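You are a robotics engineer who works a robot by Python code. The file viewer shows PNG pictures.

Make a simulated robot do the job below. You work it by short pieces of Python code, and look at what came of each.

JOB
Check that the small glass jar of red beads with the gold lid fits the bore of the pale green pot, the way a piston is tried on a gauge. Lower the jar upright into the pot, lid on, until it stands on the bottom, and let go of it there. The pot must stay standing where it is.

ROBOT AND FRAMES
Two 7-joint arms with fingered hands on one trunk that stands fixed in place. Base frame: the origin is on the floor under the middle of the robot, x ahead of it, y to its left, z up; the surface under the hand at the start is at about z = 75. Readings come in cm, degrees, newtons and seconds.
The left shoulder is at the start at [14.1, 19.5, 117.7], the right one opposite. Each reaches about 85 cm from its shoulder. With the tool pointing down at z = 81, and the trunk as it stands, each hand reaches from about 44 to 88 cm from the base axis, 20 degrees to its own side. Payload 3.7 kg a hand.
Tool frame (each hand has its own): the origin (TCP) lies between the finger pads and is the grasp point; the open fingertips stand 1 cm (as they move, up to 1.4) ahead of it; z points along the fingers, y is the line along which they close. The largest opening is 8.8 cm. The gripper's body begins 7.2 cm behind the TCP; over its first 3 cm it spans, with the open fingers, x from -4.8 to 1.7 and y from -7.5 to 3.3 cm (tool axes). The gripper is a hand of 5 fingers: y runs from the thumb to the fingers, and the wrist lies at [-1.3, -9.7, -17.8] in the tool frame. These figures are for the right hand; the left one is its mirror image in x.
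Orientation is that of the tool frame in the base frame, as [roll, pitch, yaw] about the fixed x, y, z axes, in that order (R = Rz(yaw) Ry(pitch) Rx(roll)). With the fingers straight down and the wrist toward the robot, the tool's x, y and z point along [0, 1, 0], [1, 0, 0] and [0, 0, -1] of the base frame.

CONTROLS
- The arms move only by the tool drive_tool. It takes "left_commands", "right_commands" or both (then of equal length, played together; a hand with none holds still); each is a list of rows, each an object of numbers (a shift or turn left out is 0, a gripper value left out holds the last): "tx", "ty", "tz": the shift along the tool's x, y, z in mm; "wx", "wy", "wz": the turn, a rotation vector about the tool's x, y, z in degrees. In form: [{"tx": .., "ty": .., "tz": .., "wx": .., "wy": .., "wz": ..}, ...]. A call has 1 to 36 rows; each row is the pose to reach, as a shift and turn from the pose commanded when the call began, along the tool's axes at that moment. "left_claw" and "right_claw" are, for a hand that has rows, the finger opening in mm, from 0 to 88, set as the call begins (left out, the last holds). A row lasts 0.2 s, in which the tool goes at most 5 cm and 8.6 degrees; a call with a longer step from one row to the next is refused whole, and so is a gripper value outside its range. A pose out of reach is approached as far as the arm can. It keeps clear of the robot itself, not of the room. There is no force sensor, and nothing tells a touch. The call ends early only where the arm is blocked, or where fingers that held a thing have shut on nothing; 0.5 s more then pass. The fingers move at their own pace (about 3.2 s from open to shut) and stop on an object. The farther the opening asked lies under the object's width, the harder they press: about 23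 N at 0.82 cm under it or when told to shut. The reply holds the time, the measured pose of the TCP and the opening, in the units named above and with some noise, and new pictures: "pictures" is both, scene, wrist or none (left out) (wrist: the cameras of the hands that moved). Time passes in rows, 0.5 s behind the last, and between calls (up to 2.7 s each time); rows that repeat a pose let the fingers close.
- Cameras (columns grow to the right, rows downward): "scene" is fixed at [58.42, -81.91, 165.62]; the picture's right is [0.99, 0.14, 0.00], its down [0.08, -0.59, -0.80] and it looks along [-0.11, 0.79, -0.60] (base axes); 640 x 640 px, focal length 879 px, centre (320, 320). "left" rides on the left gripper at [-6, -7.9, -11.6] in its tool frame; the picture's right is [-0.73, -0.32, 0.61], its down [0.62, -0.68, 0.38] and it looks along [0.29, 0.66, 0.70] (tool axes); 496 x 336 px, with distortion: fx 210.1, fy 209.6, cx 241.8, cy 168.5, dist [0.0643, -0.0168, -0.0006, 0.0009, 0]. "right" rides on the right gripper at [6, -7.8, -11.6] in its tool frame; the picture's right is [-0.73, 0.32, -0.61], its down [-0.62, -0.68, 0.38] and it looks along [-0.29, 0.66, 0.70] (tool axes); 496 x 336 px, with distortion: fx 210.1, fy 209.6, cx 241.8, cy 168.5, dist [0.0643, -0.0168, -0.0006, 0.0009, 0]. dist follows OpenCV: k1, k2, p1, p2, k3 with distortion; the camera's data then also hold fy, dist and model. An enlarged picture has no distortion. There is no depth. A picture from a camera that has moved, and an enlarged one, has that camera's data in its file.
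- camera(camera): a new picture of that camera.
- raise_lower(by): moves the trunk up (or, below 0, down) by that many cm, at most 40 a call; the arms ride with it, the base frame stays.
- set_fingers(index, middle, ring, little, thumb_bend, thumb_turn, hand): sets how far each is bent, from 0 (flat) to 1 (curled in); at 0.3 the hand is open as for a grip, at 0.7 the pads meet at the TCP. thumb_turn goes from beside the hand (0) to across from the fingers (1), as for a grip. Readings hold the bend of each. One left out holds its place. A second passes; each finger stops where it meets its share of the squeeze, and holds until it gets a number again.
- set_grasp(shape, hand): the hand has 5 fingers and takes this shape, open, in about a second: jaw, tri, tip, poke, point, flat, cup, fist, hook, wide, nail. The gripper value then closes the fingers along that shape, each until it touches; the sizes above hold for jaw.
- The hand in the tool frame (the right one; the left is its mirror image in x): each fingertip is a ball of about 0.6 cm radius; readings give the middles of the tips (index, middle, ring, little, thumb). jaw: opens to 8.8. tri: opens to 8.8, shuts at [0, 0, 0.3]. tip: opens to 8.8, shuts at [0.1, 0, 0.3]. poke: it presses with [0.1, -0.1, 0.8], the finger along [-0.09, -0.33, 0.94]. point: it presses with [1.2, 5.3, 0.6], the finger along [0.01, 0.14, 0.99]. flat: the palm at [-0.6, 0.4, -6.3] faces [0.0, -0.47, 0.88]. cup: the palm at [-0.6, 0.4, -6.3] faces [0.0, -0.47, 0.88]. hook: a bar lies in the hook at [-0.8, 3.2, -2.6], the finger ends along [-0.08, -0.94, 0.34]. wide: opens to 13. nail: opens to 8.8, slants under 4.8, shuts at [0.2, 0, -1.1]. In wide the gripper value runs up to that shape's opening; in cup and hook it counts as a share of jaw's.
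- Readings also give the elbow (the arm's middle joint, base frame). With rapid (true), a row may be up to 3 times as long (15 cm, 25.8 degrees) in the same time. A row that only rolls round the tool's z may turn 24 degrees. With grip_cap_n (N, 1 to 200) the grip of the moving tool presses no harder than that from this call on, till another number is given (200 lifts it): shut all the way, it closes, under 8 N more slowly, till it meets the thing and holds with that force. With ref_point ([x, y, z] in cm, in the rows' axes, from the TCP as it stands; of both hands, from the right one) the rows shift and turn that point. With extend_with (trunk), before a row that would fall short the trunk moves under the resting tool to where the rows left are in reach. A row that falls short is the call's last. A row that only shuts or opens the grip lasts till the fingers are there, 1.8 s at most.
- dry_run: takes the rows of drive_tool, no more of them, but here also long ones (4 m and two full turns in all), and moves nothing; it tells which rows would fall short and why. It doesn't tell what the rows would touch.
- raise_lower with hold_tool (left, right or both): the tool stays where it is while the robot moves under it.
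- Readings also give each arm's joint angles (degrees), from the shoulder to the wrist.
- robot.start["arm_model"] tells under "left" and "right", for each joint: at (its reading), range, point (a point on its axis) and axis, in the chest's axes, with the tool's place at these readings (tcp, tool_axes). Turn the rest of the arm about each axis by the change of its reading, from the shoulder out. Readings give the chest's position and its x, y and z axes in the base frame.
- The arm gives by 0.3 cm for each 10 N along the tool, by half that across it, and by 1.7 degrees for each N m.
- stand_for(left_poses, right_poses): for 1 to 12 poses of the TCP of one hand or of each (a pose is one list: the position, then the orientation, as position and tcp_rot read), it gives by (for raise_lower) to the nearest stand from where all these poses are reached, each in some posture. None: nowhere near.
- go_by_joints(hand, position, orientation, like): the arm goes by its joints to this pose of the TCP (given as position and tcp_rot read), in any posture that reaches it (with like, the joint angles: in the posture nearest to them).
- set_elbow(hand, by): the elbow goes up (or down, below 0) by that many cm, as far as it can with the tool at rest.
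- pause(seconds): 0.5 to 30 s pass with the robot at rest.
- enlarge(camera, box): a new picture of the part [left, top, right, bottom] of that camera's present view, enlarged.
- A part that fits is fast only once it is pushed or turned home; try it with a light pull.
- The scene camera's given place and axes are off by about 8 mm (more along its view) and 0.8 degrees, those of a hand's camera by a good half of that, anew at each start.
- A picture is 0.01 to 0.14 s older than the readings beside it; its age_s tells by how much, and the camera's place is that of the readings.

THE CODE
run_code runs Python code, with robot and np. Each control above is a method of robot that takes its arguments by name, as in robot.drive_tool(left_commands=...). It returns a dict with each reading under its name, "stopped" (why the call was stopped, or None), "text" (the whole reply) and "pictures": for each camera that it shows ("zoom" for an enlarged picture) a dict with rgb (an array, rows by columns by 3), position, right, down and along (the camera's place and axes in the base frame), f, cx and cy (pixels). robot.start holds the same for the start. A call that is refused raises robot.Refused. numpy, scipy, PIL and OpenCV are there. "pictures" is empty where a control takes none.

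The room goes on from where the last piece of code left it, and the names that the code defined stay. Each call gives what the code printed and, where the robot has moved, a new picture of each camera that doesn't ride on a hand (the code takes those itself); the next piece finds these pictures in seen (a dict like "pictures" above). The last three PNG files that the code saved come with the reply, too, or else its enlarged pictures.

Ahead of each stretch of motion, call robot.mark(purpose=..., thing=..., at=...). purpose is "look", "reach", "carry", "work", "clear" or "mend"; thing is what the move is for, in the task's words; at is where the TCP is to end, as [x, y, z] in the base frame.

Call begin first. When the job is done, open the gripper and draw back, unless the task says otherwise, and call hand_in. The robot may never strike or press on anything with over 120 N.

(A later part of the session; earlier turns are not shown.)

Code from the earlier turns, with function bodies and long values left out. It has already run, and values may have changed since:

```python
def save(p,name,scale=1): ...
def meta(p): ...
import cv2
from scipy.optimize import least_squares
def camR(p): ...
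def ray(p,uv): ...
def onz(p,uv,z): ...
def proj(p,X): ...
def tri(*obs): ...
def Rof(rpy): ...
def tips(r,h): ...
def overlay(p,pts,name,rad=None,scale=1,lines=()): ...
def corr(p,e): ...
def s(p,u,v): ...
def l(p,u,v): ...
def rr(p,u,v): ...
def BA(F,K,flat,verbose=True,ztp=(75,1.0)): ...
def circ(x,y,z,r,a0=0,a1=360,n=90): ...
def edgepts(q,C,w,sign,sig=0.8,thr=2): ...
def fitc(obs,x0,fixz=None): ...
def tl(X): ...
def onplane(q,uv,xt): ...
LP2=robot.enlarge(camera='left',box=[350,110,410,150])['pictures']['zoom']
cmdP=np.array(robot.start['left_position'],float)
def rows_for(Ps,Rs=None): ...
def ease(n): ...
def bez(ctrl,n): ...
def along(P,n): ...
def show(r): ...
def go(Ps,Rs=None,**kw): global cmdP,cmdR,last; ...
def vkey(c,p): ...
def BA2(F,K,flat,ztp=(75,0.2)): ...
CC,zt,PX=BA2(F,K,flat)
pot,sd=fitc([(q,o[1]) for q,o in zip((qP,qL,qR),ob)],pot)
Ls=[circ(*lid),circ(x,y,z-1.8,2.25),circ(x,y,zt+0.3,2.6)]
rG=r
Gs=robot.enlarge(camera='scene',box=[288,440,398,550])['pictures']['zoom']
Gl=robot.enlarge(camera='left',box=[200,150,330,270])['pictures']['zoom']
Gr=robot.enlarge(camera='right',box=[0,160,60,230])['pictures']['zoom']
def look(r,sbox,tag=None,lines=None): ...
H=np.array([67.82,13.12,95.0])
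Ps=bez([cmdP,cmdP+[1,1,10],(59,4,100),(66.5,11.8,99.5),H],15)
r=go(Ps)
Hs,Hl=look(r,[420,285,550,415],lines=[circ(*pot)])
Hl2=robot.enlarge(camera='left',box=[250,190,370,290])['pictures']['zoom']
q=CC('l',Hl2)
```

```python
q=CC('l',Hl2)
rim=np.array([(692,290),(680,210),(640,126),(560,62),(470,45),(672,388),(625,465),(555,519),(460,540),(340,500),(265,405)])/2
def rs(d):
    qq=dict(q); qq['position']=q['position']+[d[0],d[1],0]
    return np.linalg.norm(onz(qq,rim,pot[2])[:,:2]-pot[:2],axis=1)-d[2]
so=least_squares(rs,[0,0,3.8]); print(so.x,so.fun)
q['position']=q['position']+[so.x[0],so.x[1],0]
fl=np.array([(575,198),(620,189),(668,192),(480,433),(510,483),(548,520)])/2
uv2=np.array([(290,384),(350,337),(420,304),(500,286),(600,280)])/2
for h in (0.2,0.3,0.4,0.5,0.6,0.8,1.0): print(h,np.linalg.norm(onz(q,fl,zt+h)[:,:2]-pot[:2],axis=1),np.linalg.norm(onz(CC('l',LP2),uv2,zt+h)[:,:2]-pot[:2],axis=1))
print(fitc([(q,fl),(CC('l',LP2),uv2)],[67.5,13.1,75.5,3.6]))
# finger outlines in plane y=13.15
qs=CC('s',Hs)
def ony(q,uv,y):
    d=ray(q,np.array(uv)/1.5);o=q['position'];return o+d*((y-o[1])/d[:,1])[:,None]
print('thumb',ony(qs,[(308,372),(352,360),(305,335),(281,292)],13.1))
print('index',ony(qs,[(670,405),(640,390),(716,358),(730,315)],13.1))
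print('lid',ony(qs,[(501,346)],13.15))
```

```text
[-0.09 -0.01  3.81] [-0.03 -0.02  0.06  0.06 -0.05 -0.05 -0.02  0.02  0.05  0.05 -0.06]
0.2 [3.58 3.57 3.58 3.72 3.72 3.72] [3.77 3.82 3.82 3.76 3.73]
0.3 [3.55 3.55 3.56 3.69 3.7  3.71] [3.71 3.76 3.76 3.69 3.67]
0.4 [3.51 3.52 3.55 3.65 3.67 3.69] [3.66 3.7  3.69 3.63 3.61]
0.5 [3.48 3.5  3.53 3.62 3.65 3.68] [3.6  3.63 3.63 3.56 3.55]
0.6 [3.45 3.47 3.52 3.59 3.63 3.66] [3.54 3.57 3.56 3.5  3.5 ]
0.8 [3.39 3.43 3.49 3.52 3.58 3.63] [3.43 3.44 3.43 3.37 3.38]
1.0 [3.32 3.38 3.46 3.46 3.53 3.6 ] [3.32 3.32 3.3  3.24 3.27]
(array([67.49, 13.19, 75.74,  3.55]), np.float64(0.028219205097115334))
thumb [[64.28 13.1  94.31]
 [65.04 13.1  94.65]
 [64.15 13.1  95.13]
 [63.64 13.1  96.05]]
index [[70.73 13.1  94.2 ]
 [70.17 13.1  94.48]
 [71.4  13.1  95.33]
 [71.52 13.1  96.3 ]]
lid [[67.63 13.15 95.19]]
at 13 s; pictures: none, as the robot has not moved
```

```python
robot.mark(purpose='carry',thing='small glass jar with the gold lid',at=[67.62,13.15,84.5])
D1=np.array([67.64,13.08,85.7])
r=go(bez([cmdP,(D1[0],D1[1],93),D1],11)); rD=r
Ds,Dl=look(r,[425,335,535,445],lines=[circ(*pot)])
Dr=robot.enlarge(camera='right',box=[0,0,60,70])['pictures']['zoom']
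overlay(CC('r',Dr),tips(r,'left')[[0,4]],'z3.png',0.6,2,[circ(*pot)])
```

```text
stopped None
time_s 15.1
left_position [67.6, 13.17, 85.72]
left_tcp_rot [180.0, 0.0, 90.0]
left_opening 3.63
left_bend [0.54, 1.0, 1.0, 1.0, 0.55, 0.99]
left_fingertips [[-0.07, 2.35, 0.37], [0.66, -0.17, -4.96], [2.06, -0.43, -5.56], [3.11, -0.46, -5.91], [-0.22, -2.73, 0.26]]
left_joint angles [85.4, 40.5, -83.7, 98.9, 37.9, -66.9, 67.2]
chest position [12.25, -0.1, 118.13]
right_position [53.41, -23.1, 106.68]
at 15 s; pictures: scene, z1.png, z2.png, z3.png
```

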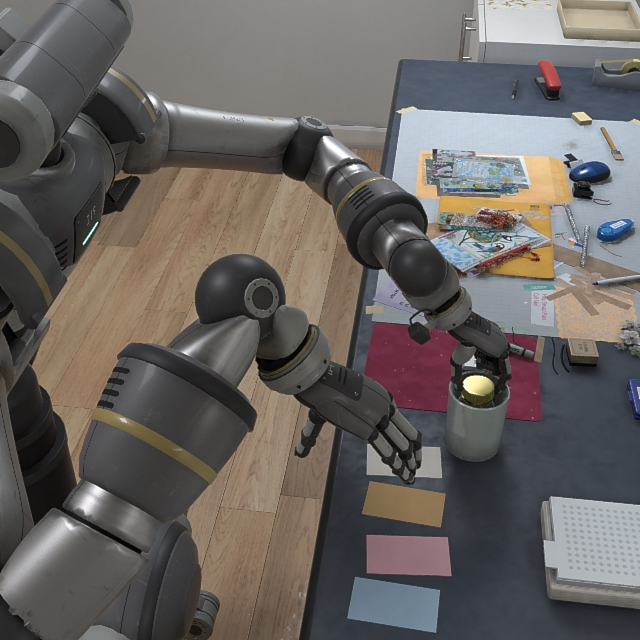

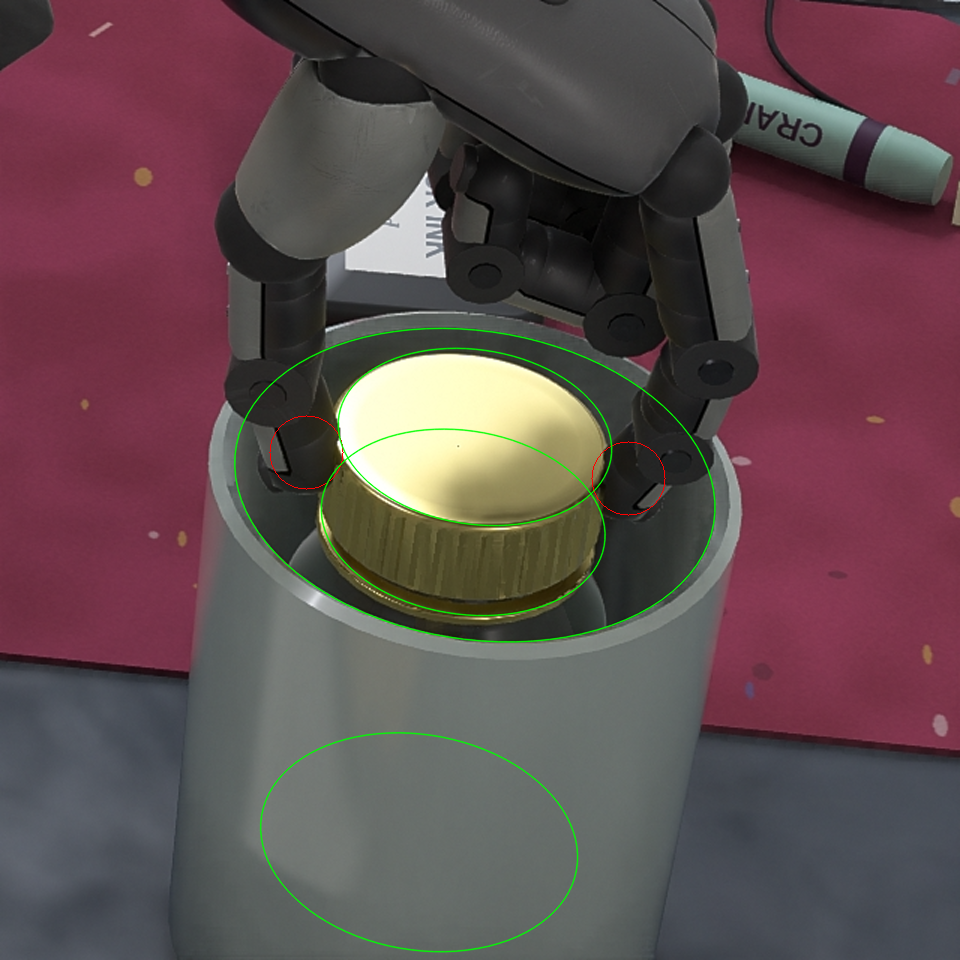

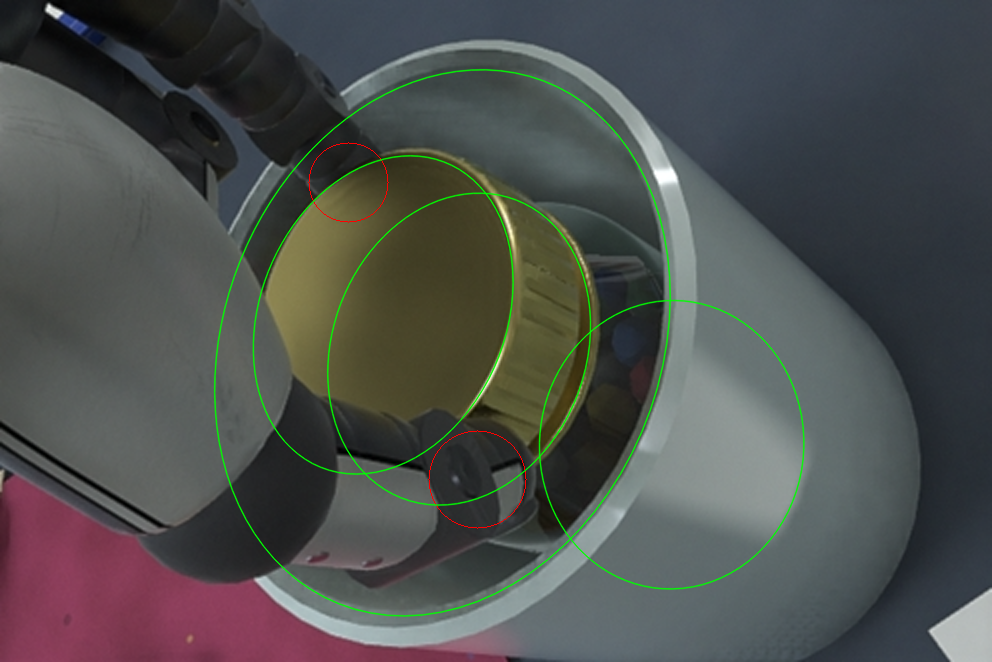

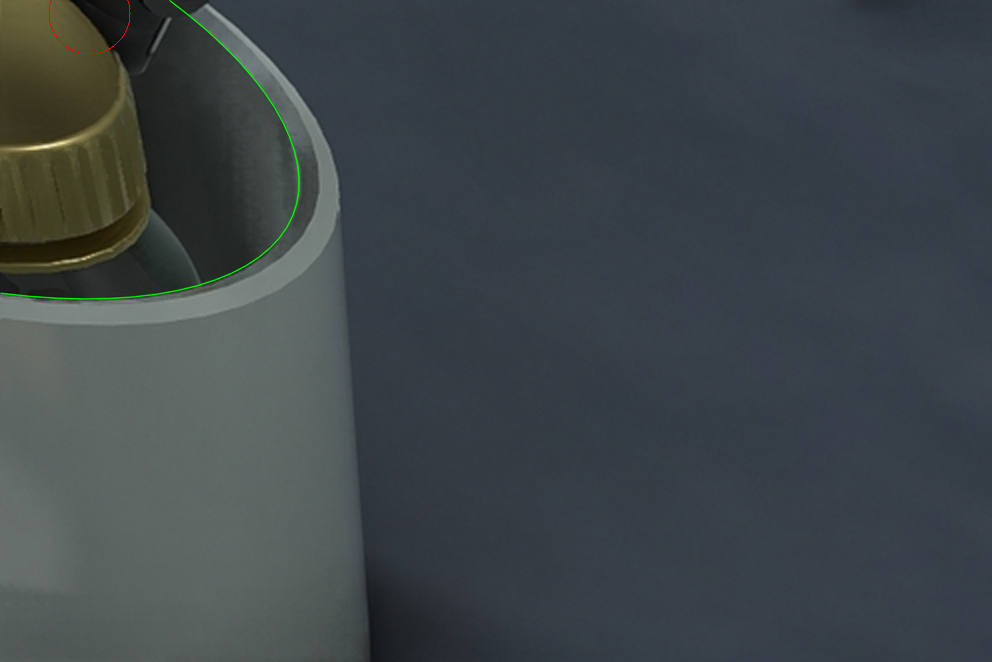

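```python
robot.mark(purpose='carry',thing='small glass jar with the gold lid',at=[67.62,13.15,84.45])
D2=np.array([67.66,13.10,84.45])
r=go(bez([cmdP,D2],4)); rB=r
Bs,Bl=look(r,[425,335,535,445],lines=[circ(*pot)])
Br=robot.enlarge(camera='right',box=[0,0,60,70])['pictures']['zoom']
overlay(CC('r',Br),tips(r,'left')[[0,4]],'z3.png',0.6,2,[circ(*pot)])
```

```text
stopped None
time_s 16.1
left_position [67.5, 13.16, 84.6]
left_tcp_rot [180.0, 0.0, 90.0]
left_opening 3.62
left_bend [0.54, 1.0, 1.0, 1.0, 0.55, 1.0]
left_fingertips [[-0.11, 2.31, 0.41], [0.66, -0.17, -4.96], [2.06, -0.43, -5.56], [3.11, -0.46, -5.91], [-0.1, -2.66, 0.2]]
left_joint angles [84.3, 40.1, -83.9, 97.9, 36.8, -65.8, 67.4]
chest position [12.24, -0.1, 118.13]
right_position [53.41, -23.1, 106.68]
at 16 s; pictures: scene, z1.png, z2.png, z3.png
```

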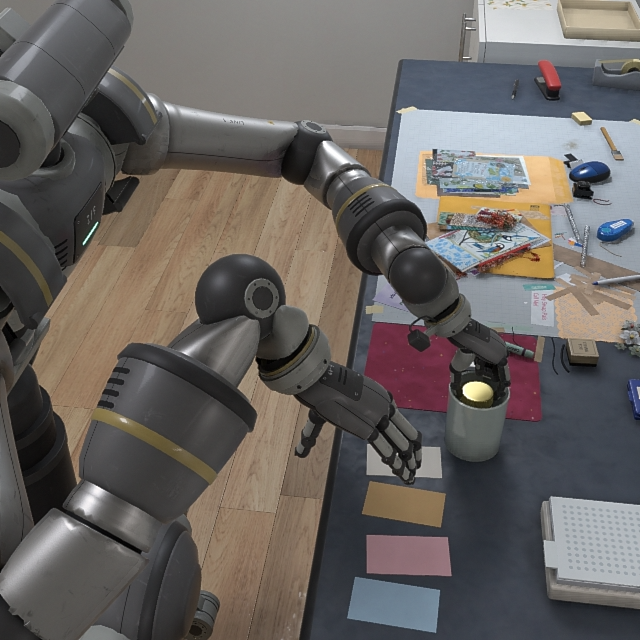

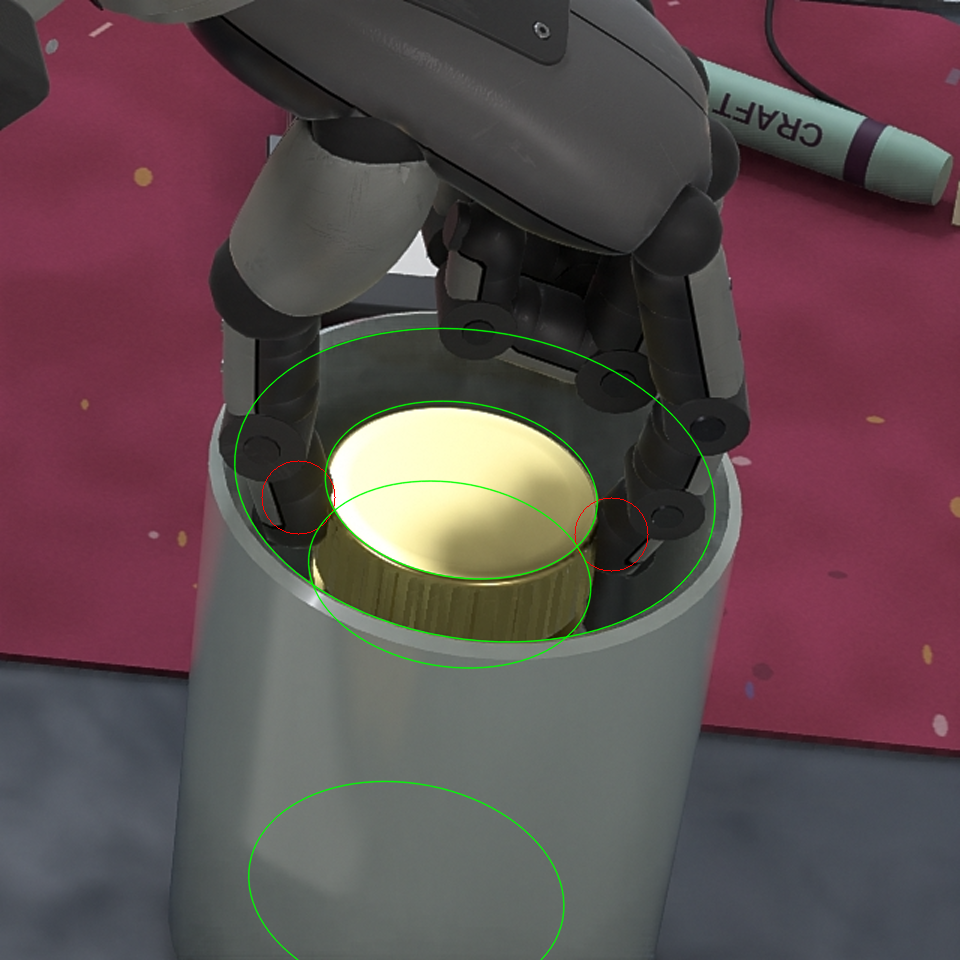

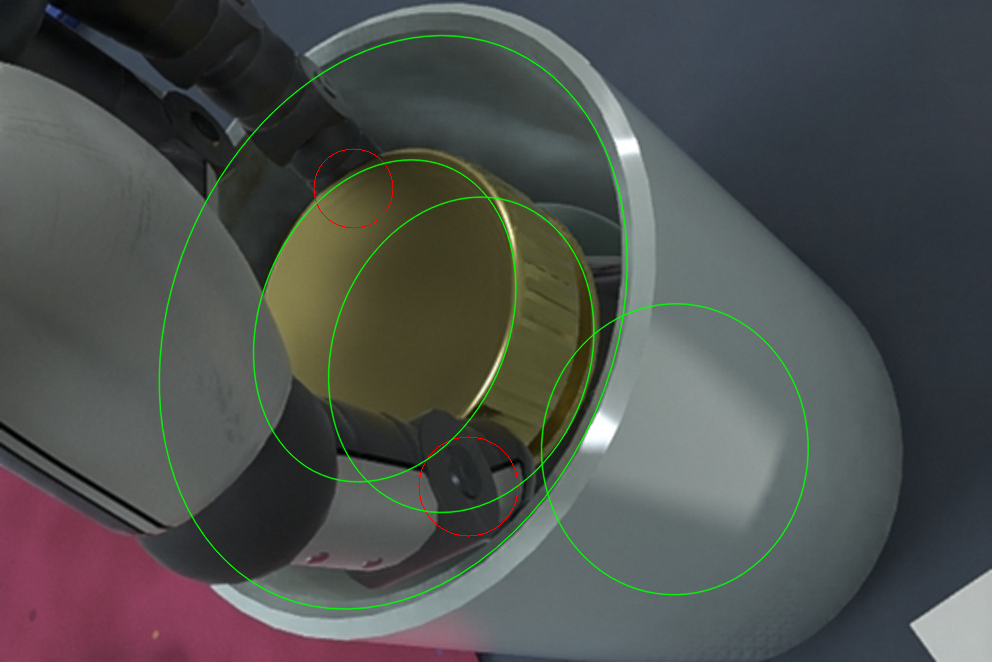

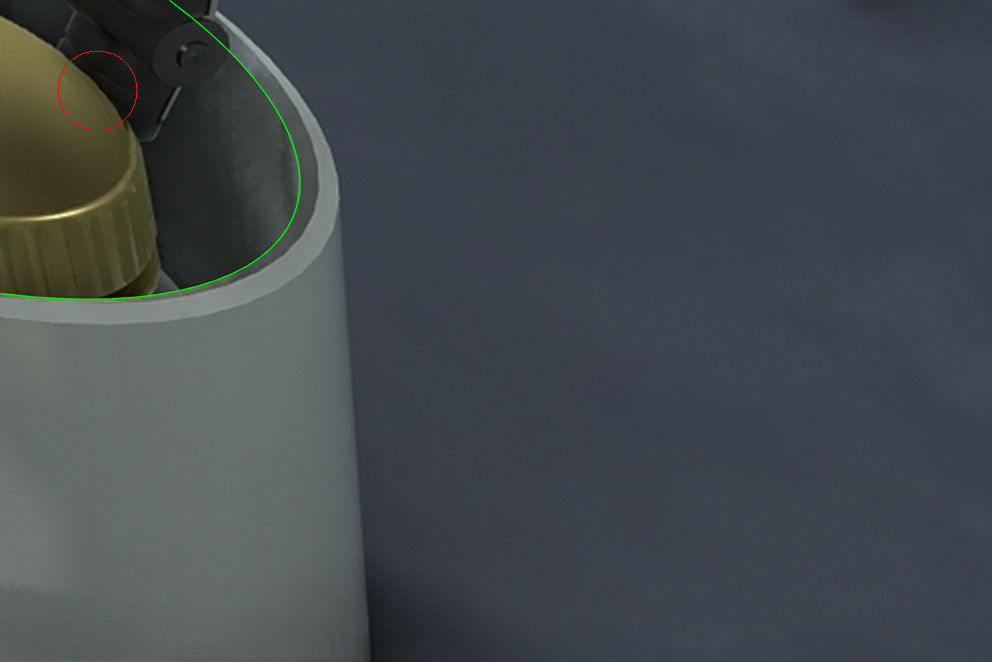

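```python
def shift(a,b,box,sc):
    x0,y0,x1,y1=[int(v/sc) for v in box]
    A=np.asarray(a['rgb']).astype(np.float32).mean(2);B=np.asarray(b['rgb']).astype(np.float32).mean(2)
    m=cv2.matchTemplate(B,A[y0:y1,x0:x1],cv2.TM_CCOEFF_NORMED); j,i=np.unravel_index(m.argmax(),m.shape)
    f=lambda l_,c,r_:0.5*(l_-r_)/(l_-2*c+r_)
    return np.array([i+f(m[j,i-1],m[j,i],m[j,i+1])-x0,j+f(m[j-1,i],m[j,i],m[j+1,i])-y0]),m.max()
qs=CC('s',Bs); pc=proj(qs,[67.5,13.15,84.5])[0]-proj(qs,[67.5,13.15,85.5])[0]; print('px/cm',pc)
print('lid',shift(Ds,Bs,(335,345,610,540),1.5),'thumb',shift(Ds,Bs,(240,150,400,280),1.5))
print('in hand',shift(Dl,Bl,(390,170,580,420),2),shift(Dl,Bl,(300,420,500,560),2),shift(Gl,Bl,(390,170,520,420),2),shift(Hl,Bl,(390,170,520,420),2))
def lidfit(Sp,Rp,x0,r=None):
    out=[]
    q=CC('s',Sp); out.append((q,edgepts(q,circ(*x0),5,-1) if len(edgepts(q,circ(*x0),5,-1,thr=15))>len(edgepts(q,circ(*x0),5,1,thr=15)) else edgepts(q,circ(*x0),5,1)))
    return out
o=lidfit(Bs,Br,[67.4,13.15,84.7,2.12]); 
o.append((CC('r',Br),np.array([(0,218),(50,216),(100,199),(128,172),(137,150)])/2))
print(fitc(o,[67.4,13.15,84.7,2.12]))
print(meta(Bl)['position'],meta(Dl)['position'],meta(Gl)['position'])
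```

```text
px/cm [-4.37 31.58]
lid (array([-4.84, 36.16]), np.float32(0.9913101)) thumb (array([ -6.95, 132.19]), np.float32(0.80300885))
in hand (array([-0.02,  0.05]), np.float32(0.94656056)) (array([-0.23,  0.14]), np.float32(0.96799)) (array([-2.17, -2.72]), np.float32(0.8241263)) (array([ 2.12, -3.03]), np.float32(0.89496386))
(array([67.4 , 12.97, 84.86,  2.1 ]), np.float64(0.03770744049441071))
[59.62  7.08 96.19] [59.58  7.07 97.38] [ 42.67 -11.34  95.55]
at 16 s; pictures: none, as the robot has not moved
```

```python
robot.mark(purpose='carry',thing='small glass jar with the gold lid',at=[67.6,13.15,84.4])
D3=cmdP+[0.04,0,-0.25]
r=go(bez([cmdP,D3],2)); rC=r
Cs,Cl=look(r,[425,335,535,445],lines=[circ(*pot)])
print('lid',shift(Bs,Cs,(330,400,600,590),1.5),'hand',shift(Bs,Cs,(640,170,760,450),1.5),'pot',shift(Bs,Cs,(200,560,420,700),1.5))
print('in hand',shift(Bl,Cl,(390,170,580,420),2),shift(Bl,Cl,(300,420,500,560),2)); print(meta(Cl)['position'])
```

```text
stopped None
time_s 16.9
left_position [67.61, 13.14, 84.42]
left_tcp_rot [179.9, 0.0, 90.0]
left_opening 3.67
left_bend [0.54, 1.0, 1.0, 1.0, 0.55, 1.0]
left_fingertips [[-0.11, 2.31, 0.41], [0.66, -0.17, -4.96], [2.06, -0.43, -5.56], [3.11, -0.46, -5.91], [-0.1, -2.66, 0.2]]
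left_joint angles [84.8, 40.0, -85.0, 97.4, 37.0, -65.0, 67.8]
chest position [12.14, 0.04, 118.32]
right_position [53.37, -23.11, 106.66]
lid (array([ 1.18, -0.64]), np.float32(0.99030715)) hand (array([1.33, 2.83]), np.float32(0.985938)) pot (array([ 0.8 , -0.52]), np.float32(0.94835323))
in hand (array([-2.63, -0.06]), np.float32(0.9242732)) (array([-1.77,  3.1 ]), np.float32(0.99034905))
[59.76  7.09 96.22]
at 17 s; pictures: scene, z1.png, z2.png
```

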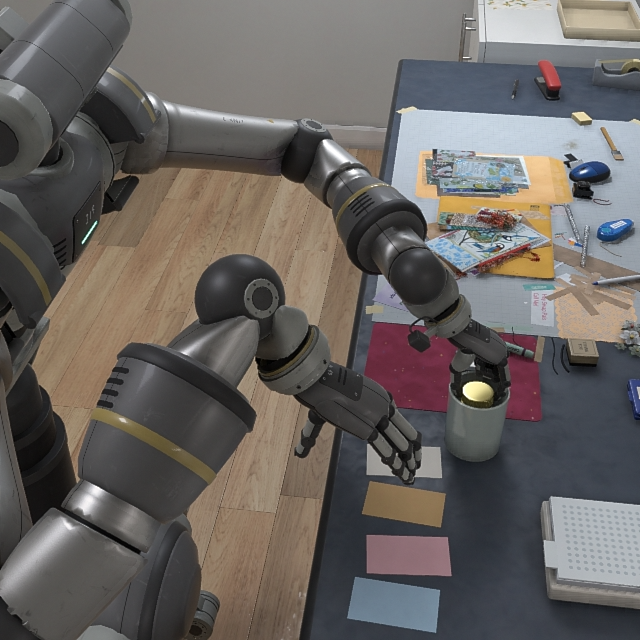

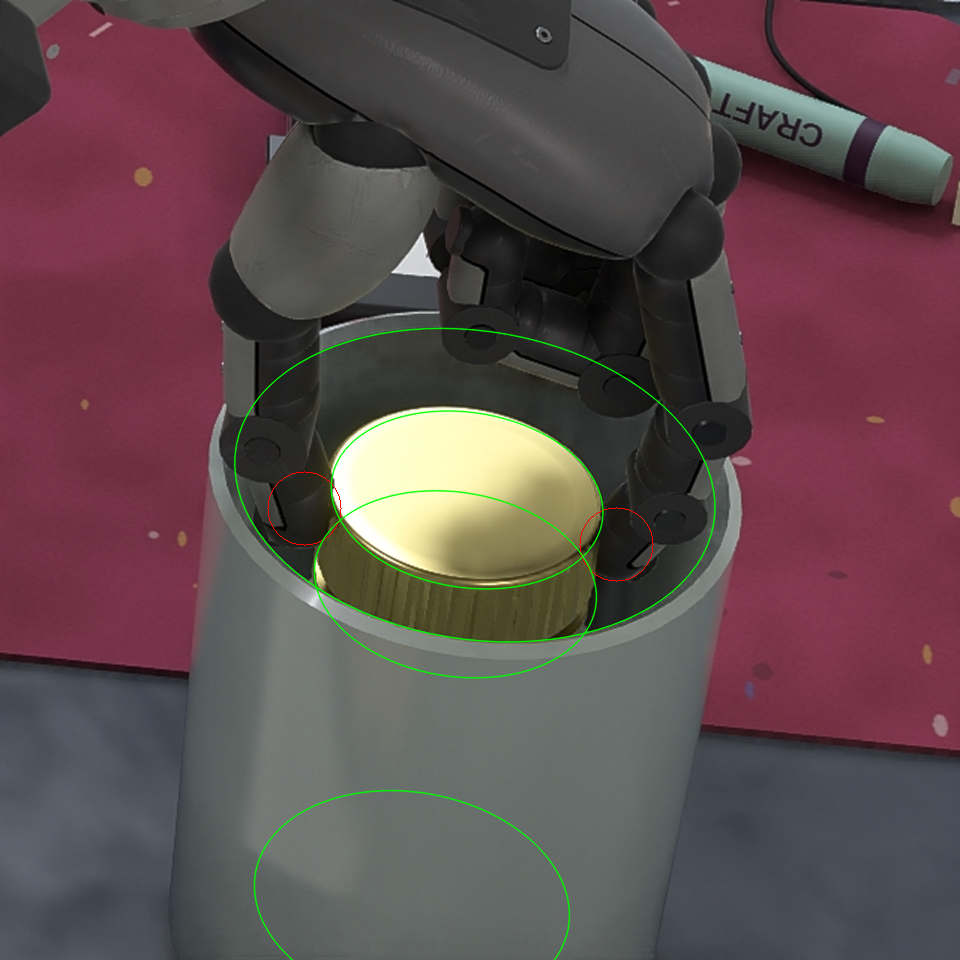

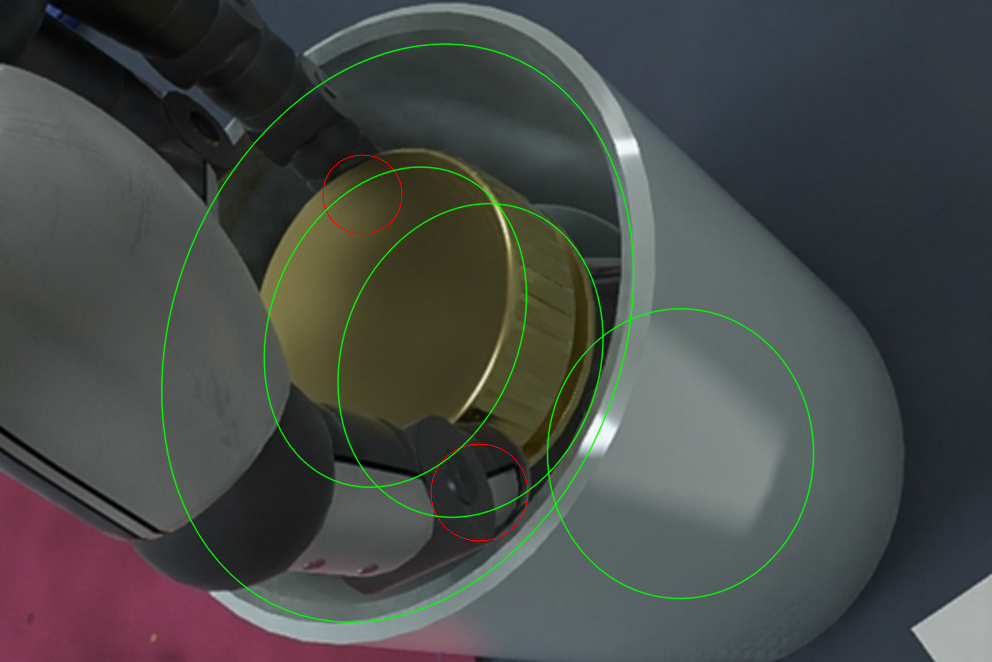

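```python
robot.mark(purpose='clear',thing='small glass jar with the gold lid',at=[67.6,13.15,84.6])
D4=cmdP+[-0.05,0,0.32]
r=go([D4,D4,D4],left_claw=46); rO=r
Os,Ol=look(r,[425,335,535,445],lines=[circ(*pot)])
print('lid',shift(Cs,Os,(330,400,600,590),1.5),'pot',shift(Cs,Os,(170,480,420,700),1.5))
```

```text
stopped None
time_s 17.9
left_position [67.62, 13.19, 84.6]
left_tcp_rot [180.0, 0.0, 90.0]
left_opening 4.28
left_bend [0.5, 1.0, 1.0, 1.0, 0.5, 0.99]
left_fingertips [[-0.13, 2.71, 0.42], [0.66, -0.17, -4.96], [2.06, -0.43, -5.56], [3.11, -0.46, -5.91], [-0.17, -2.87, 0.27]]
left_joint angles [84.9, 40.1, -84.9, 97.6, 37.1, -65.2, 67.7]
chest position [12.07, 0.07, 118.36]
right_position [53.4, -23.1, 106.68]
lid (array([ 4.2, -1.2]), np.float32(0.9894739)) pot (array([ 3.34, -2.04]), np.float32(0.9532668))
at 18 s; pictures: scene, z1.png, z2.png
```

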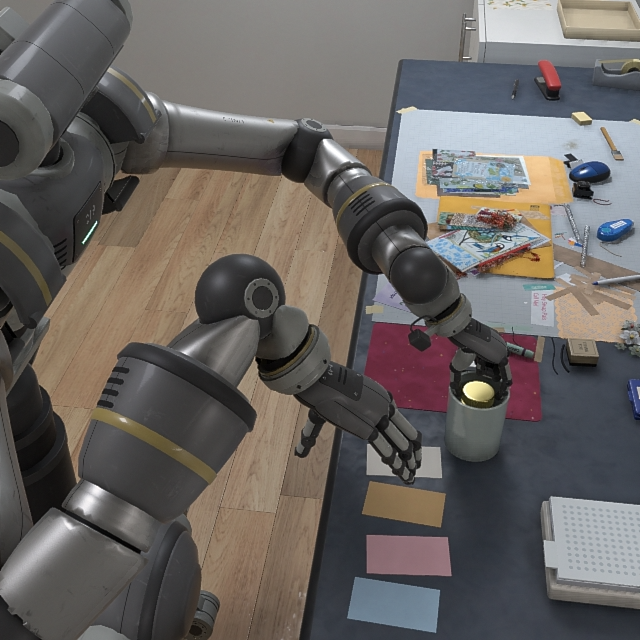

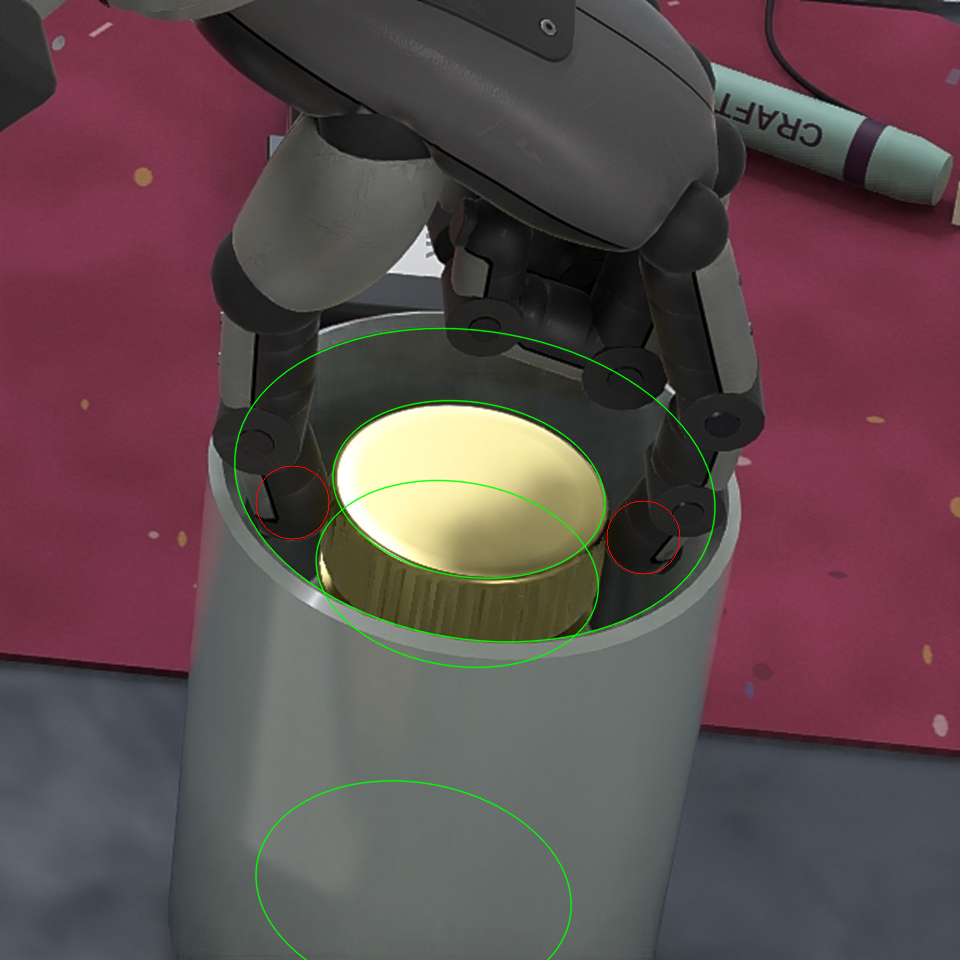

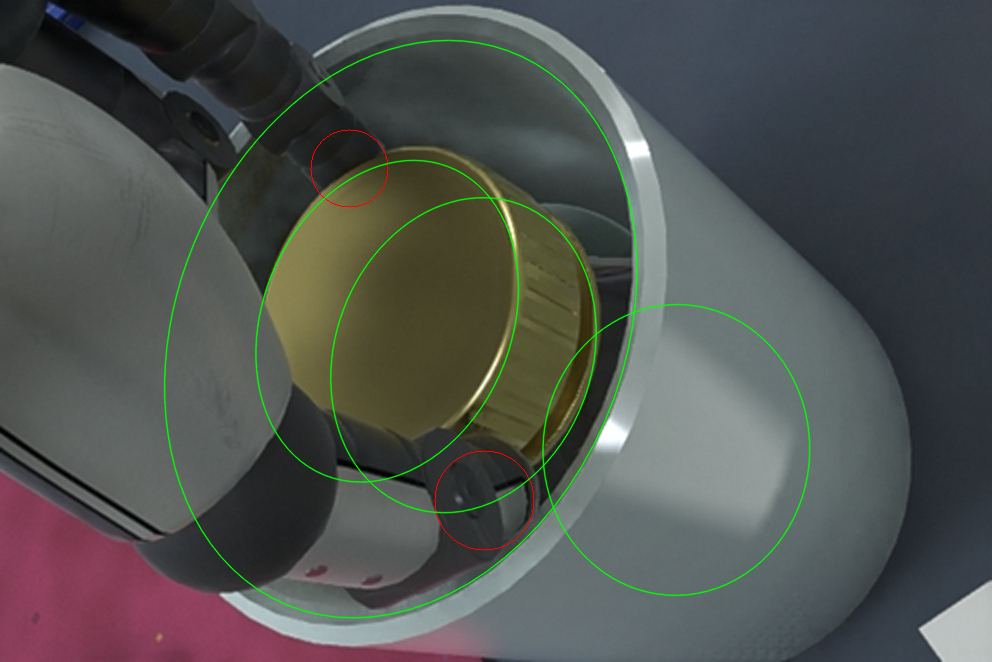

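```python
robot.mark(purpose='clear',thing='small glass jar with the gold lid',at=[67.6,13.15,87.6])
r=go([cmdP+[-0.03,0,dz] for dz in (0.3,0.8,1.5,2.3,2.8,3.0)],left_claw=50); rV=r
Vs=robot.enlarge(camera='scene',box=[425,335,535,445])['pictures']['zoom']
Vl=robot.enlarge(camera='left',box=[200,150,330,270])['pictures']['zoom']
overlay(CC('s',Vs),[],'z1.png',None,1.5,[circ(*pot)]); save(Vl,'z2.png',2)
print('lid',shift(Os,Vs,(340,400,600,590),1.5))
```

```text
stopped None
time_s 19.6
left_position [67.5, 13.05, 87.6]
left_tcp_rot [180.0, 0.0, 90.0]
left_opening 4.53
left_bend [0.52, 0.93, 0.96, 0.97, 0.46, 1.0]
left_fingertips [[-0.03, 2.54, 0.27], [0.73, -0.4, -3.98], [2.11, -0.59, -4.64], [3.12, -0.71, -5.21], [0.08, -3.03, 0.32]]
left_joint angles [87.0, 40.9, -83.2, 100.2, 39.7, -68.5, 66.7]
chest position [12.07, 0.07, 118.36]
right_position [53.41, -23.1, 106.68]
lid (array([-12.14,   2.48]), np.float32(0.8350526))
at 20 s; pictures: scene, z1.png, z2.png
```

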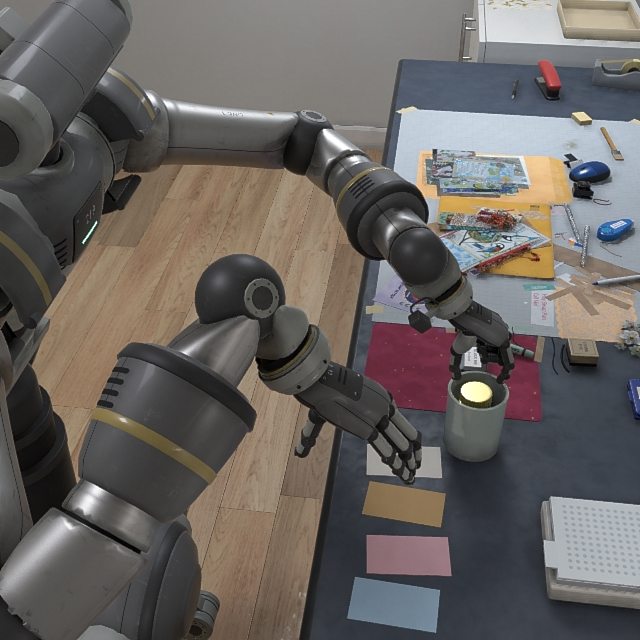

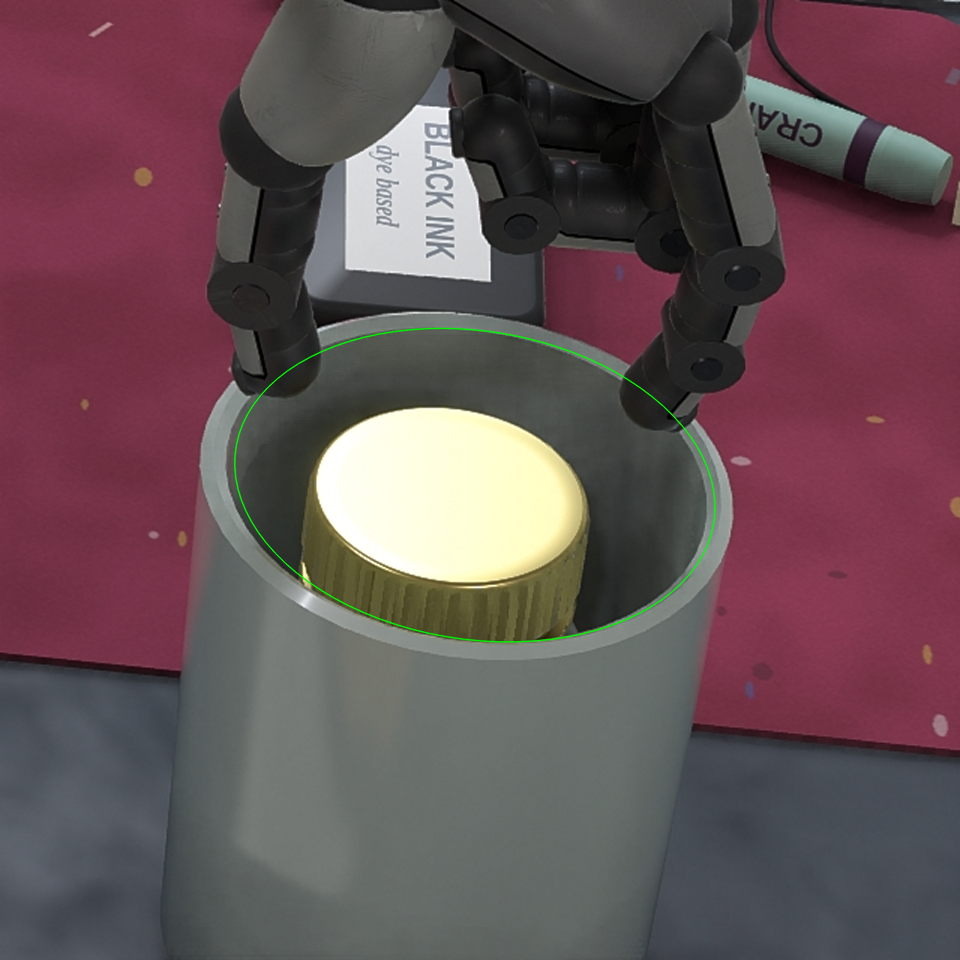

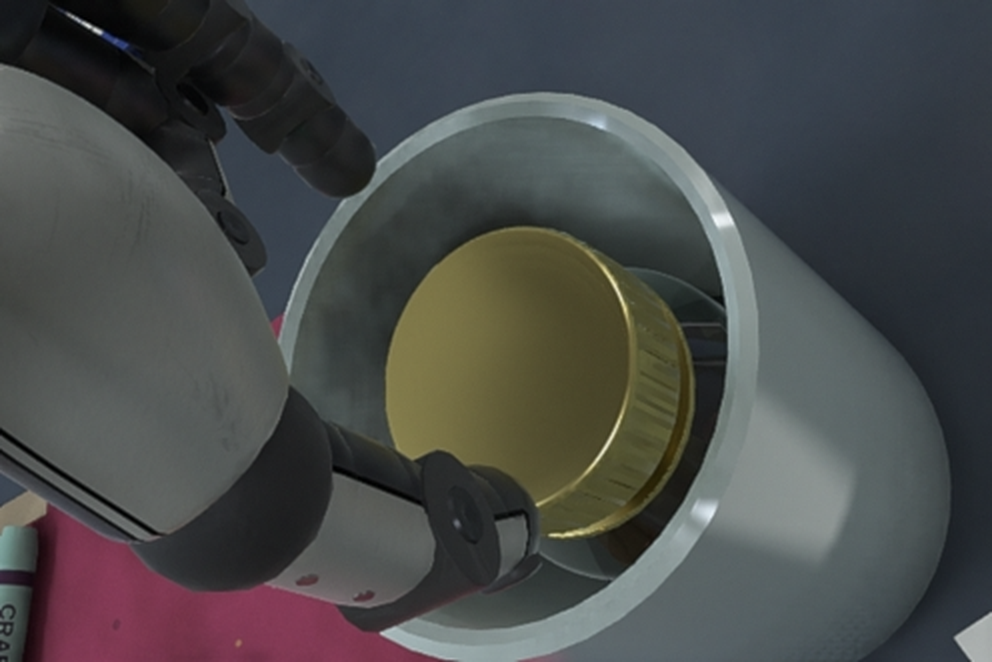

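```python
W=np.array([62.0,17.0,101.0])
robot.mark(purpose='clear',thing='small glass jar with the gold lid',at=list(W))
r=go(bez([cmdP,cmdP+[0,0,7],W],9),left_claw=88)
Ws=robot.enlarge(camera='scene',box=[423,362,533,472])['pictures']['zoom']
qs=CC('s',Ws); qv=CC('l',Vl)
lid2,sd=fitc([(qs,edgepts(qs,circ(67.25,13.1,84.75,2.1),6,1,thr=10)),(qv,np.array([(386,385),(410,300),(470,240),(525,226),(600,265),(634,350),(610,440),(560,495)])/2)],[67.3,13.1,84.7,2.12])
pot2,sd2=fitc([(qs,edgepts(qs,circ(67.42,13.14,pot[2],3.8),4,-1,thr=1.5))],pot,pot[2])
print('lid',lid2,sd,'pot',pot2,sd2,'was',pot)
overlay(qs,[],'z1.png',None,1.5,[circ(*pot2),circ(*lid2)])
save(robot.camera(camera='left')['pictures']['left'],'z2.png',2)
```

```text
stopped None
time_s 21.8
left_position [61.7, 17.12, 101.02]
left_tcp_rot [180.0, 0.0, 90.0]
left_opening 7.73
left_bend [0.33, 0.93, 0.95, 0.96, 0.36, 0.98]
left_fingertips [[0.0, 4.64, 0.28], [0.71, -0.23, -3.85], [2.16, -0.58, -4.6], [3.11, -0.73, -5.1], [-0.02, -5.01, 0.15]]
left_joint angles [98.8, 53.5, -76.7, 118.3, 54.8, -81.2, 64.3]
chest position [12.12, 0.07, 118.31]
right_position [53.41, -23.09, 106.67]
lid [67.32 13.15 84.68  2.2 ] 0.042378944953089394 pot [67.43 13.12 84.99  3.84] 0.08000993013281953 was [67.56 13.14 84.99  3.79]
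at 24 s; pictures: scene, z1.png, z2.png
```

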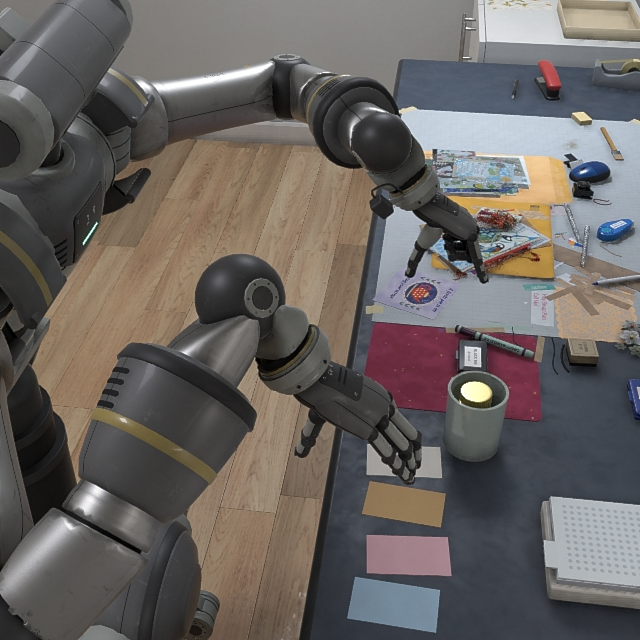

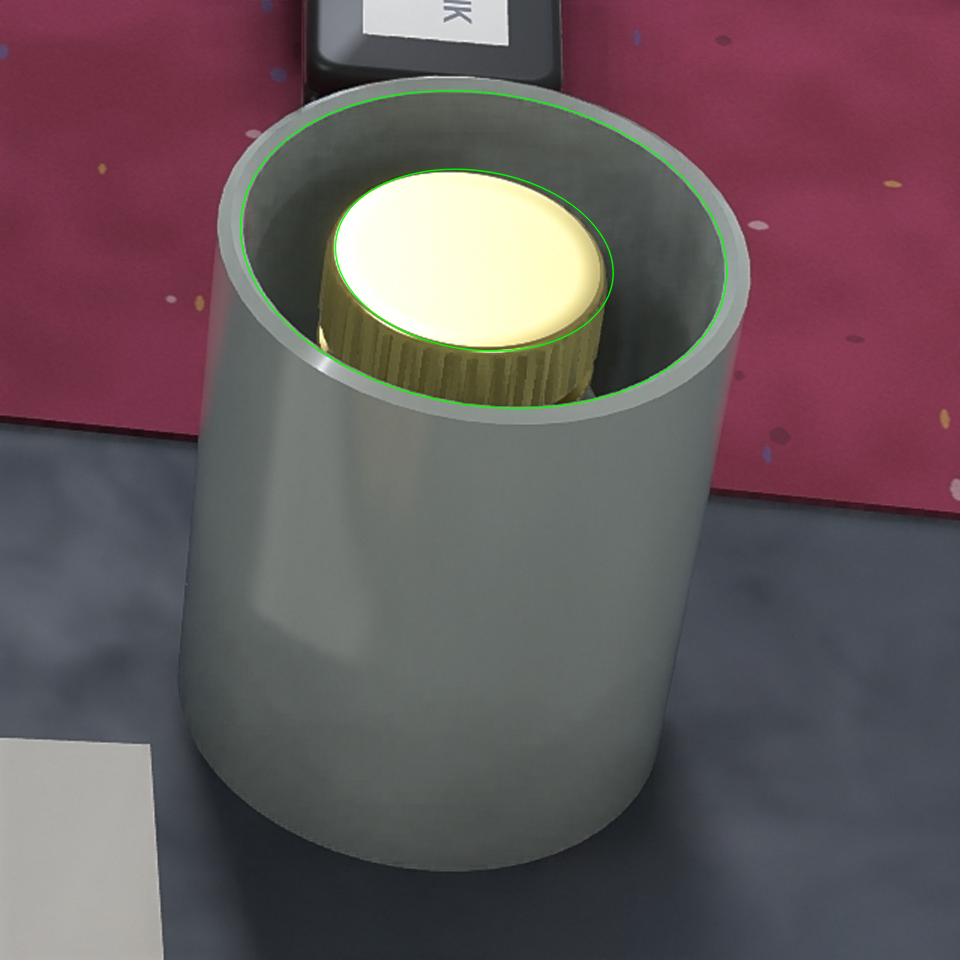

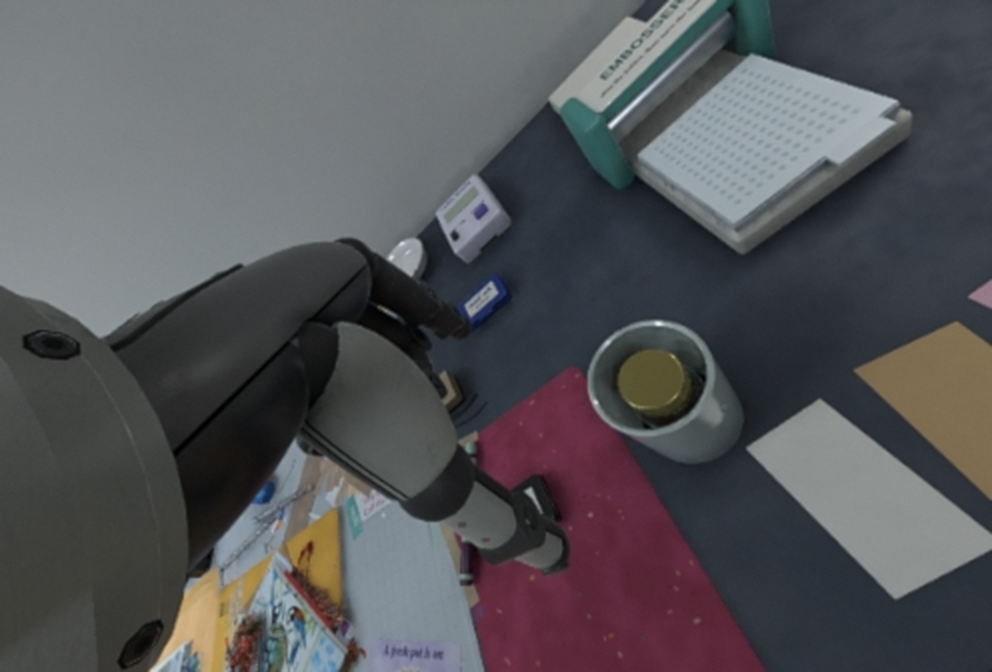

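Request:
hand_in()

```text
Handed in.
```

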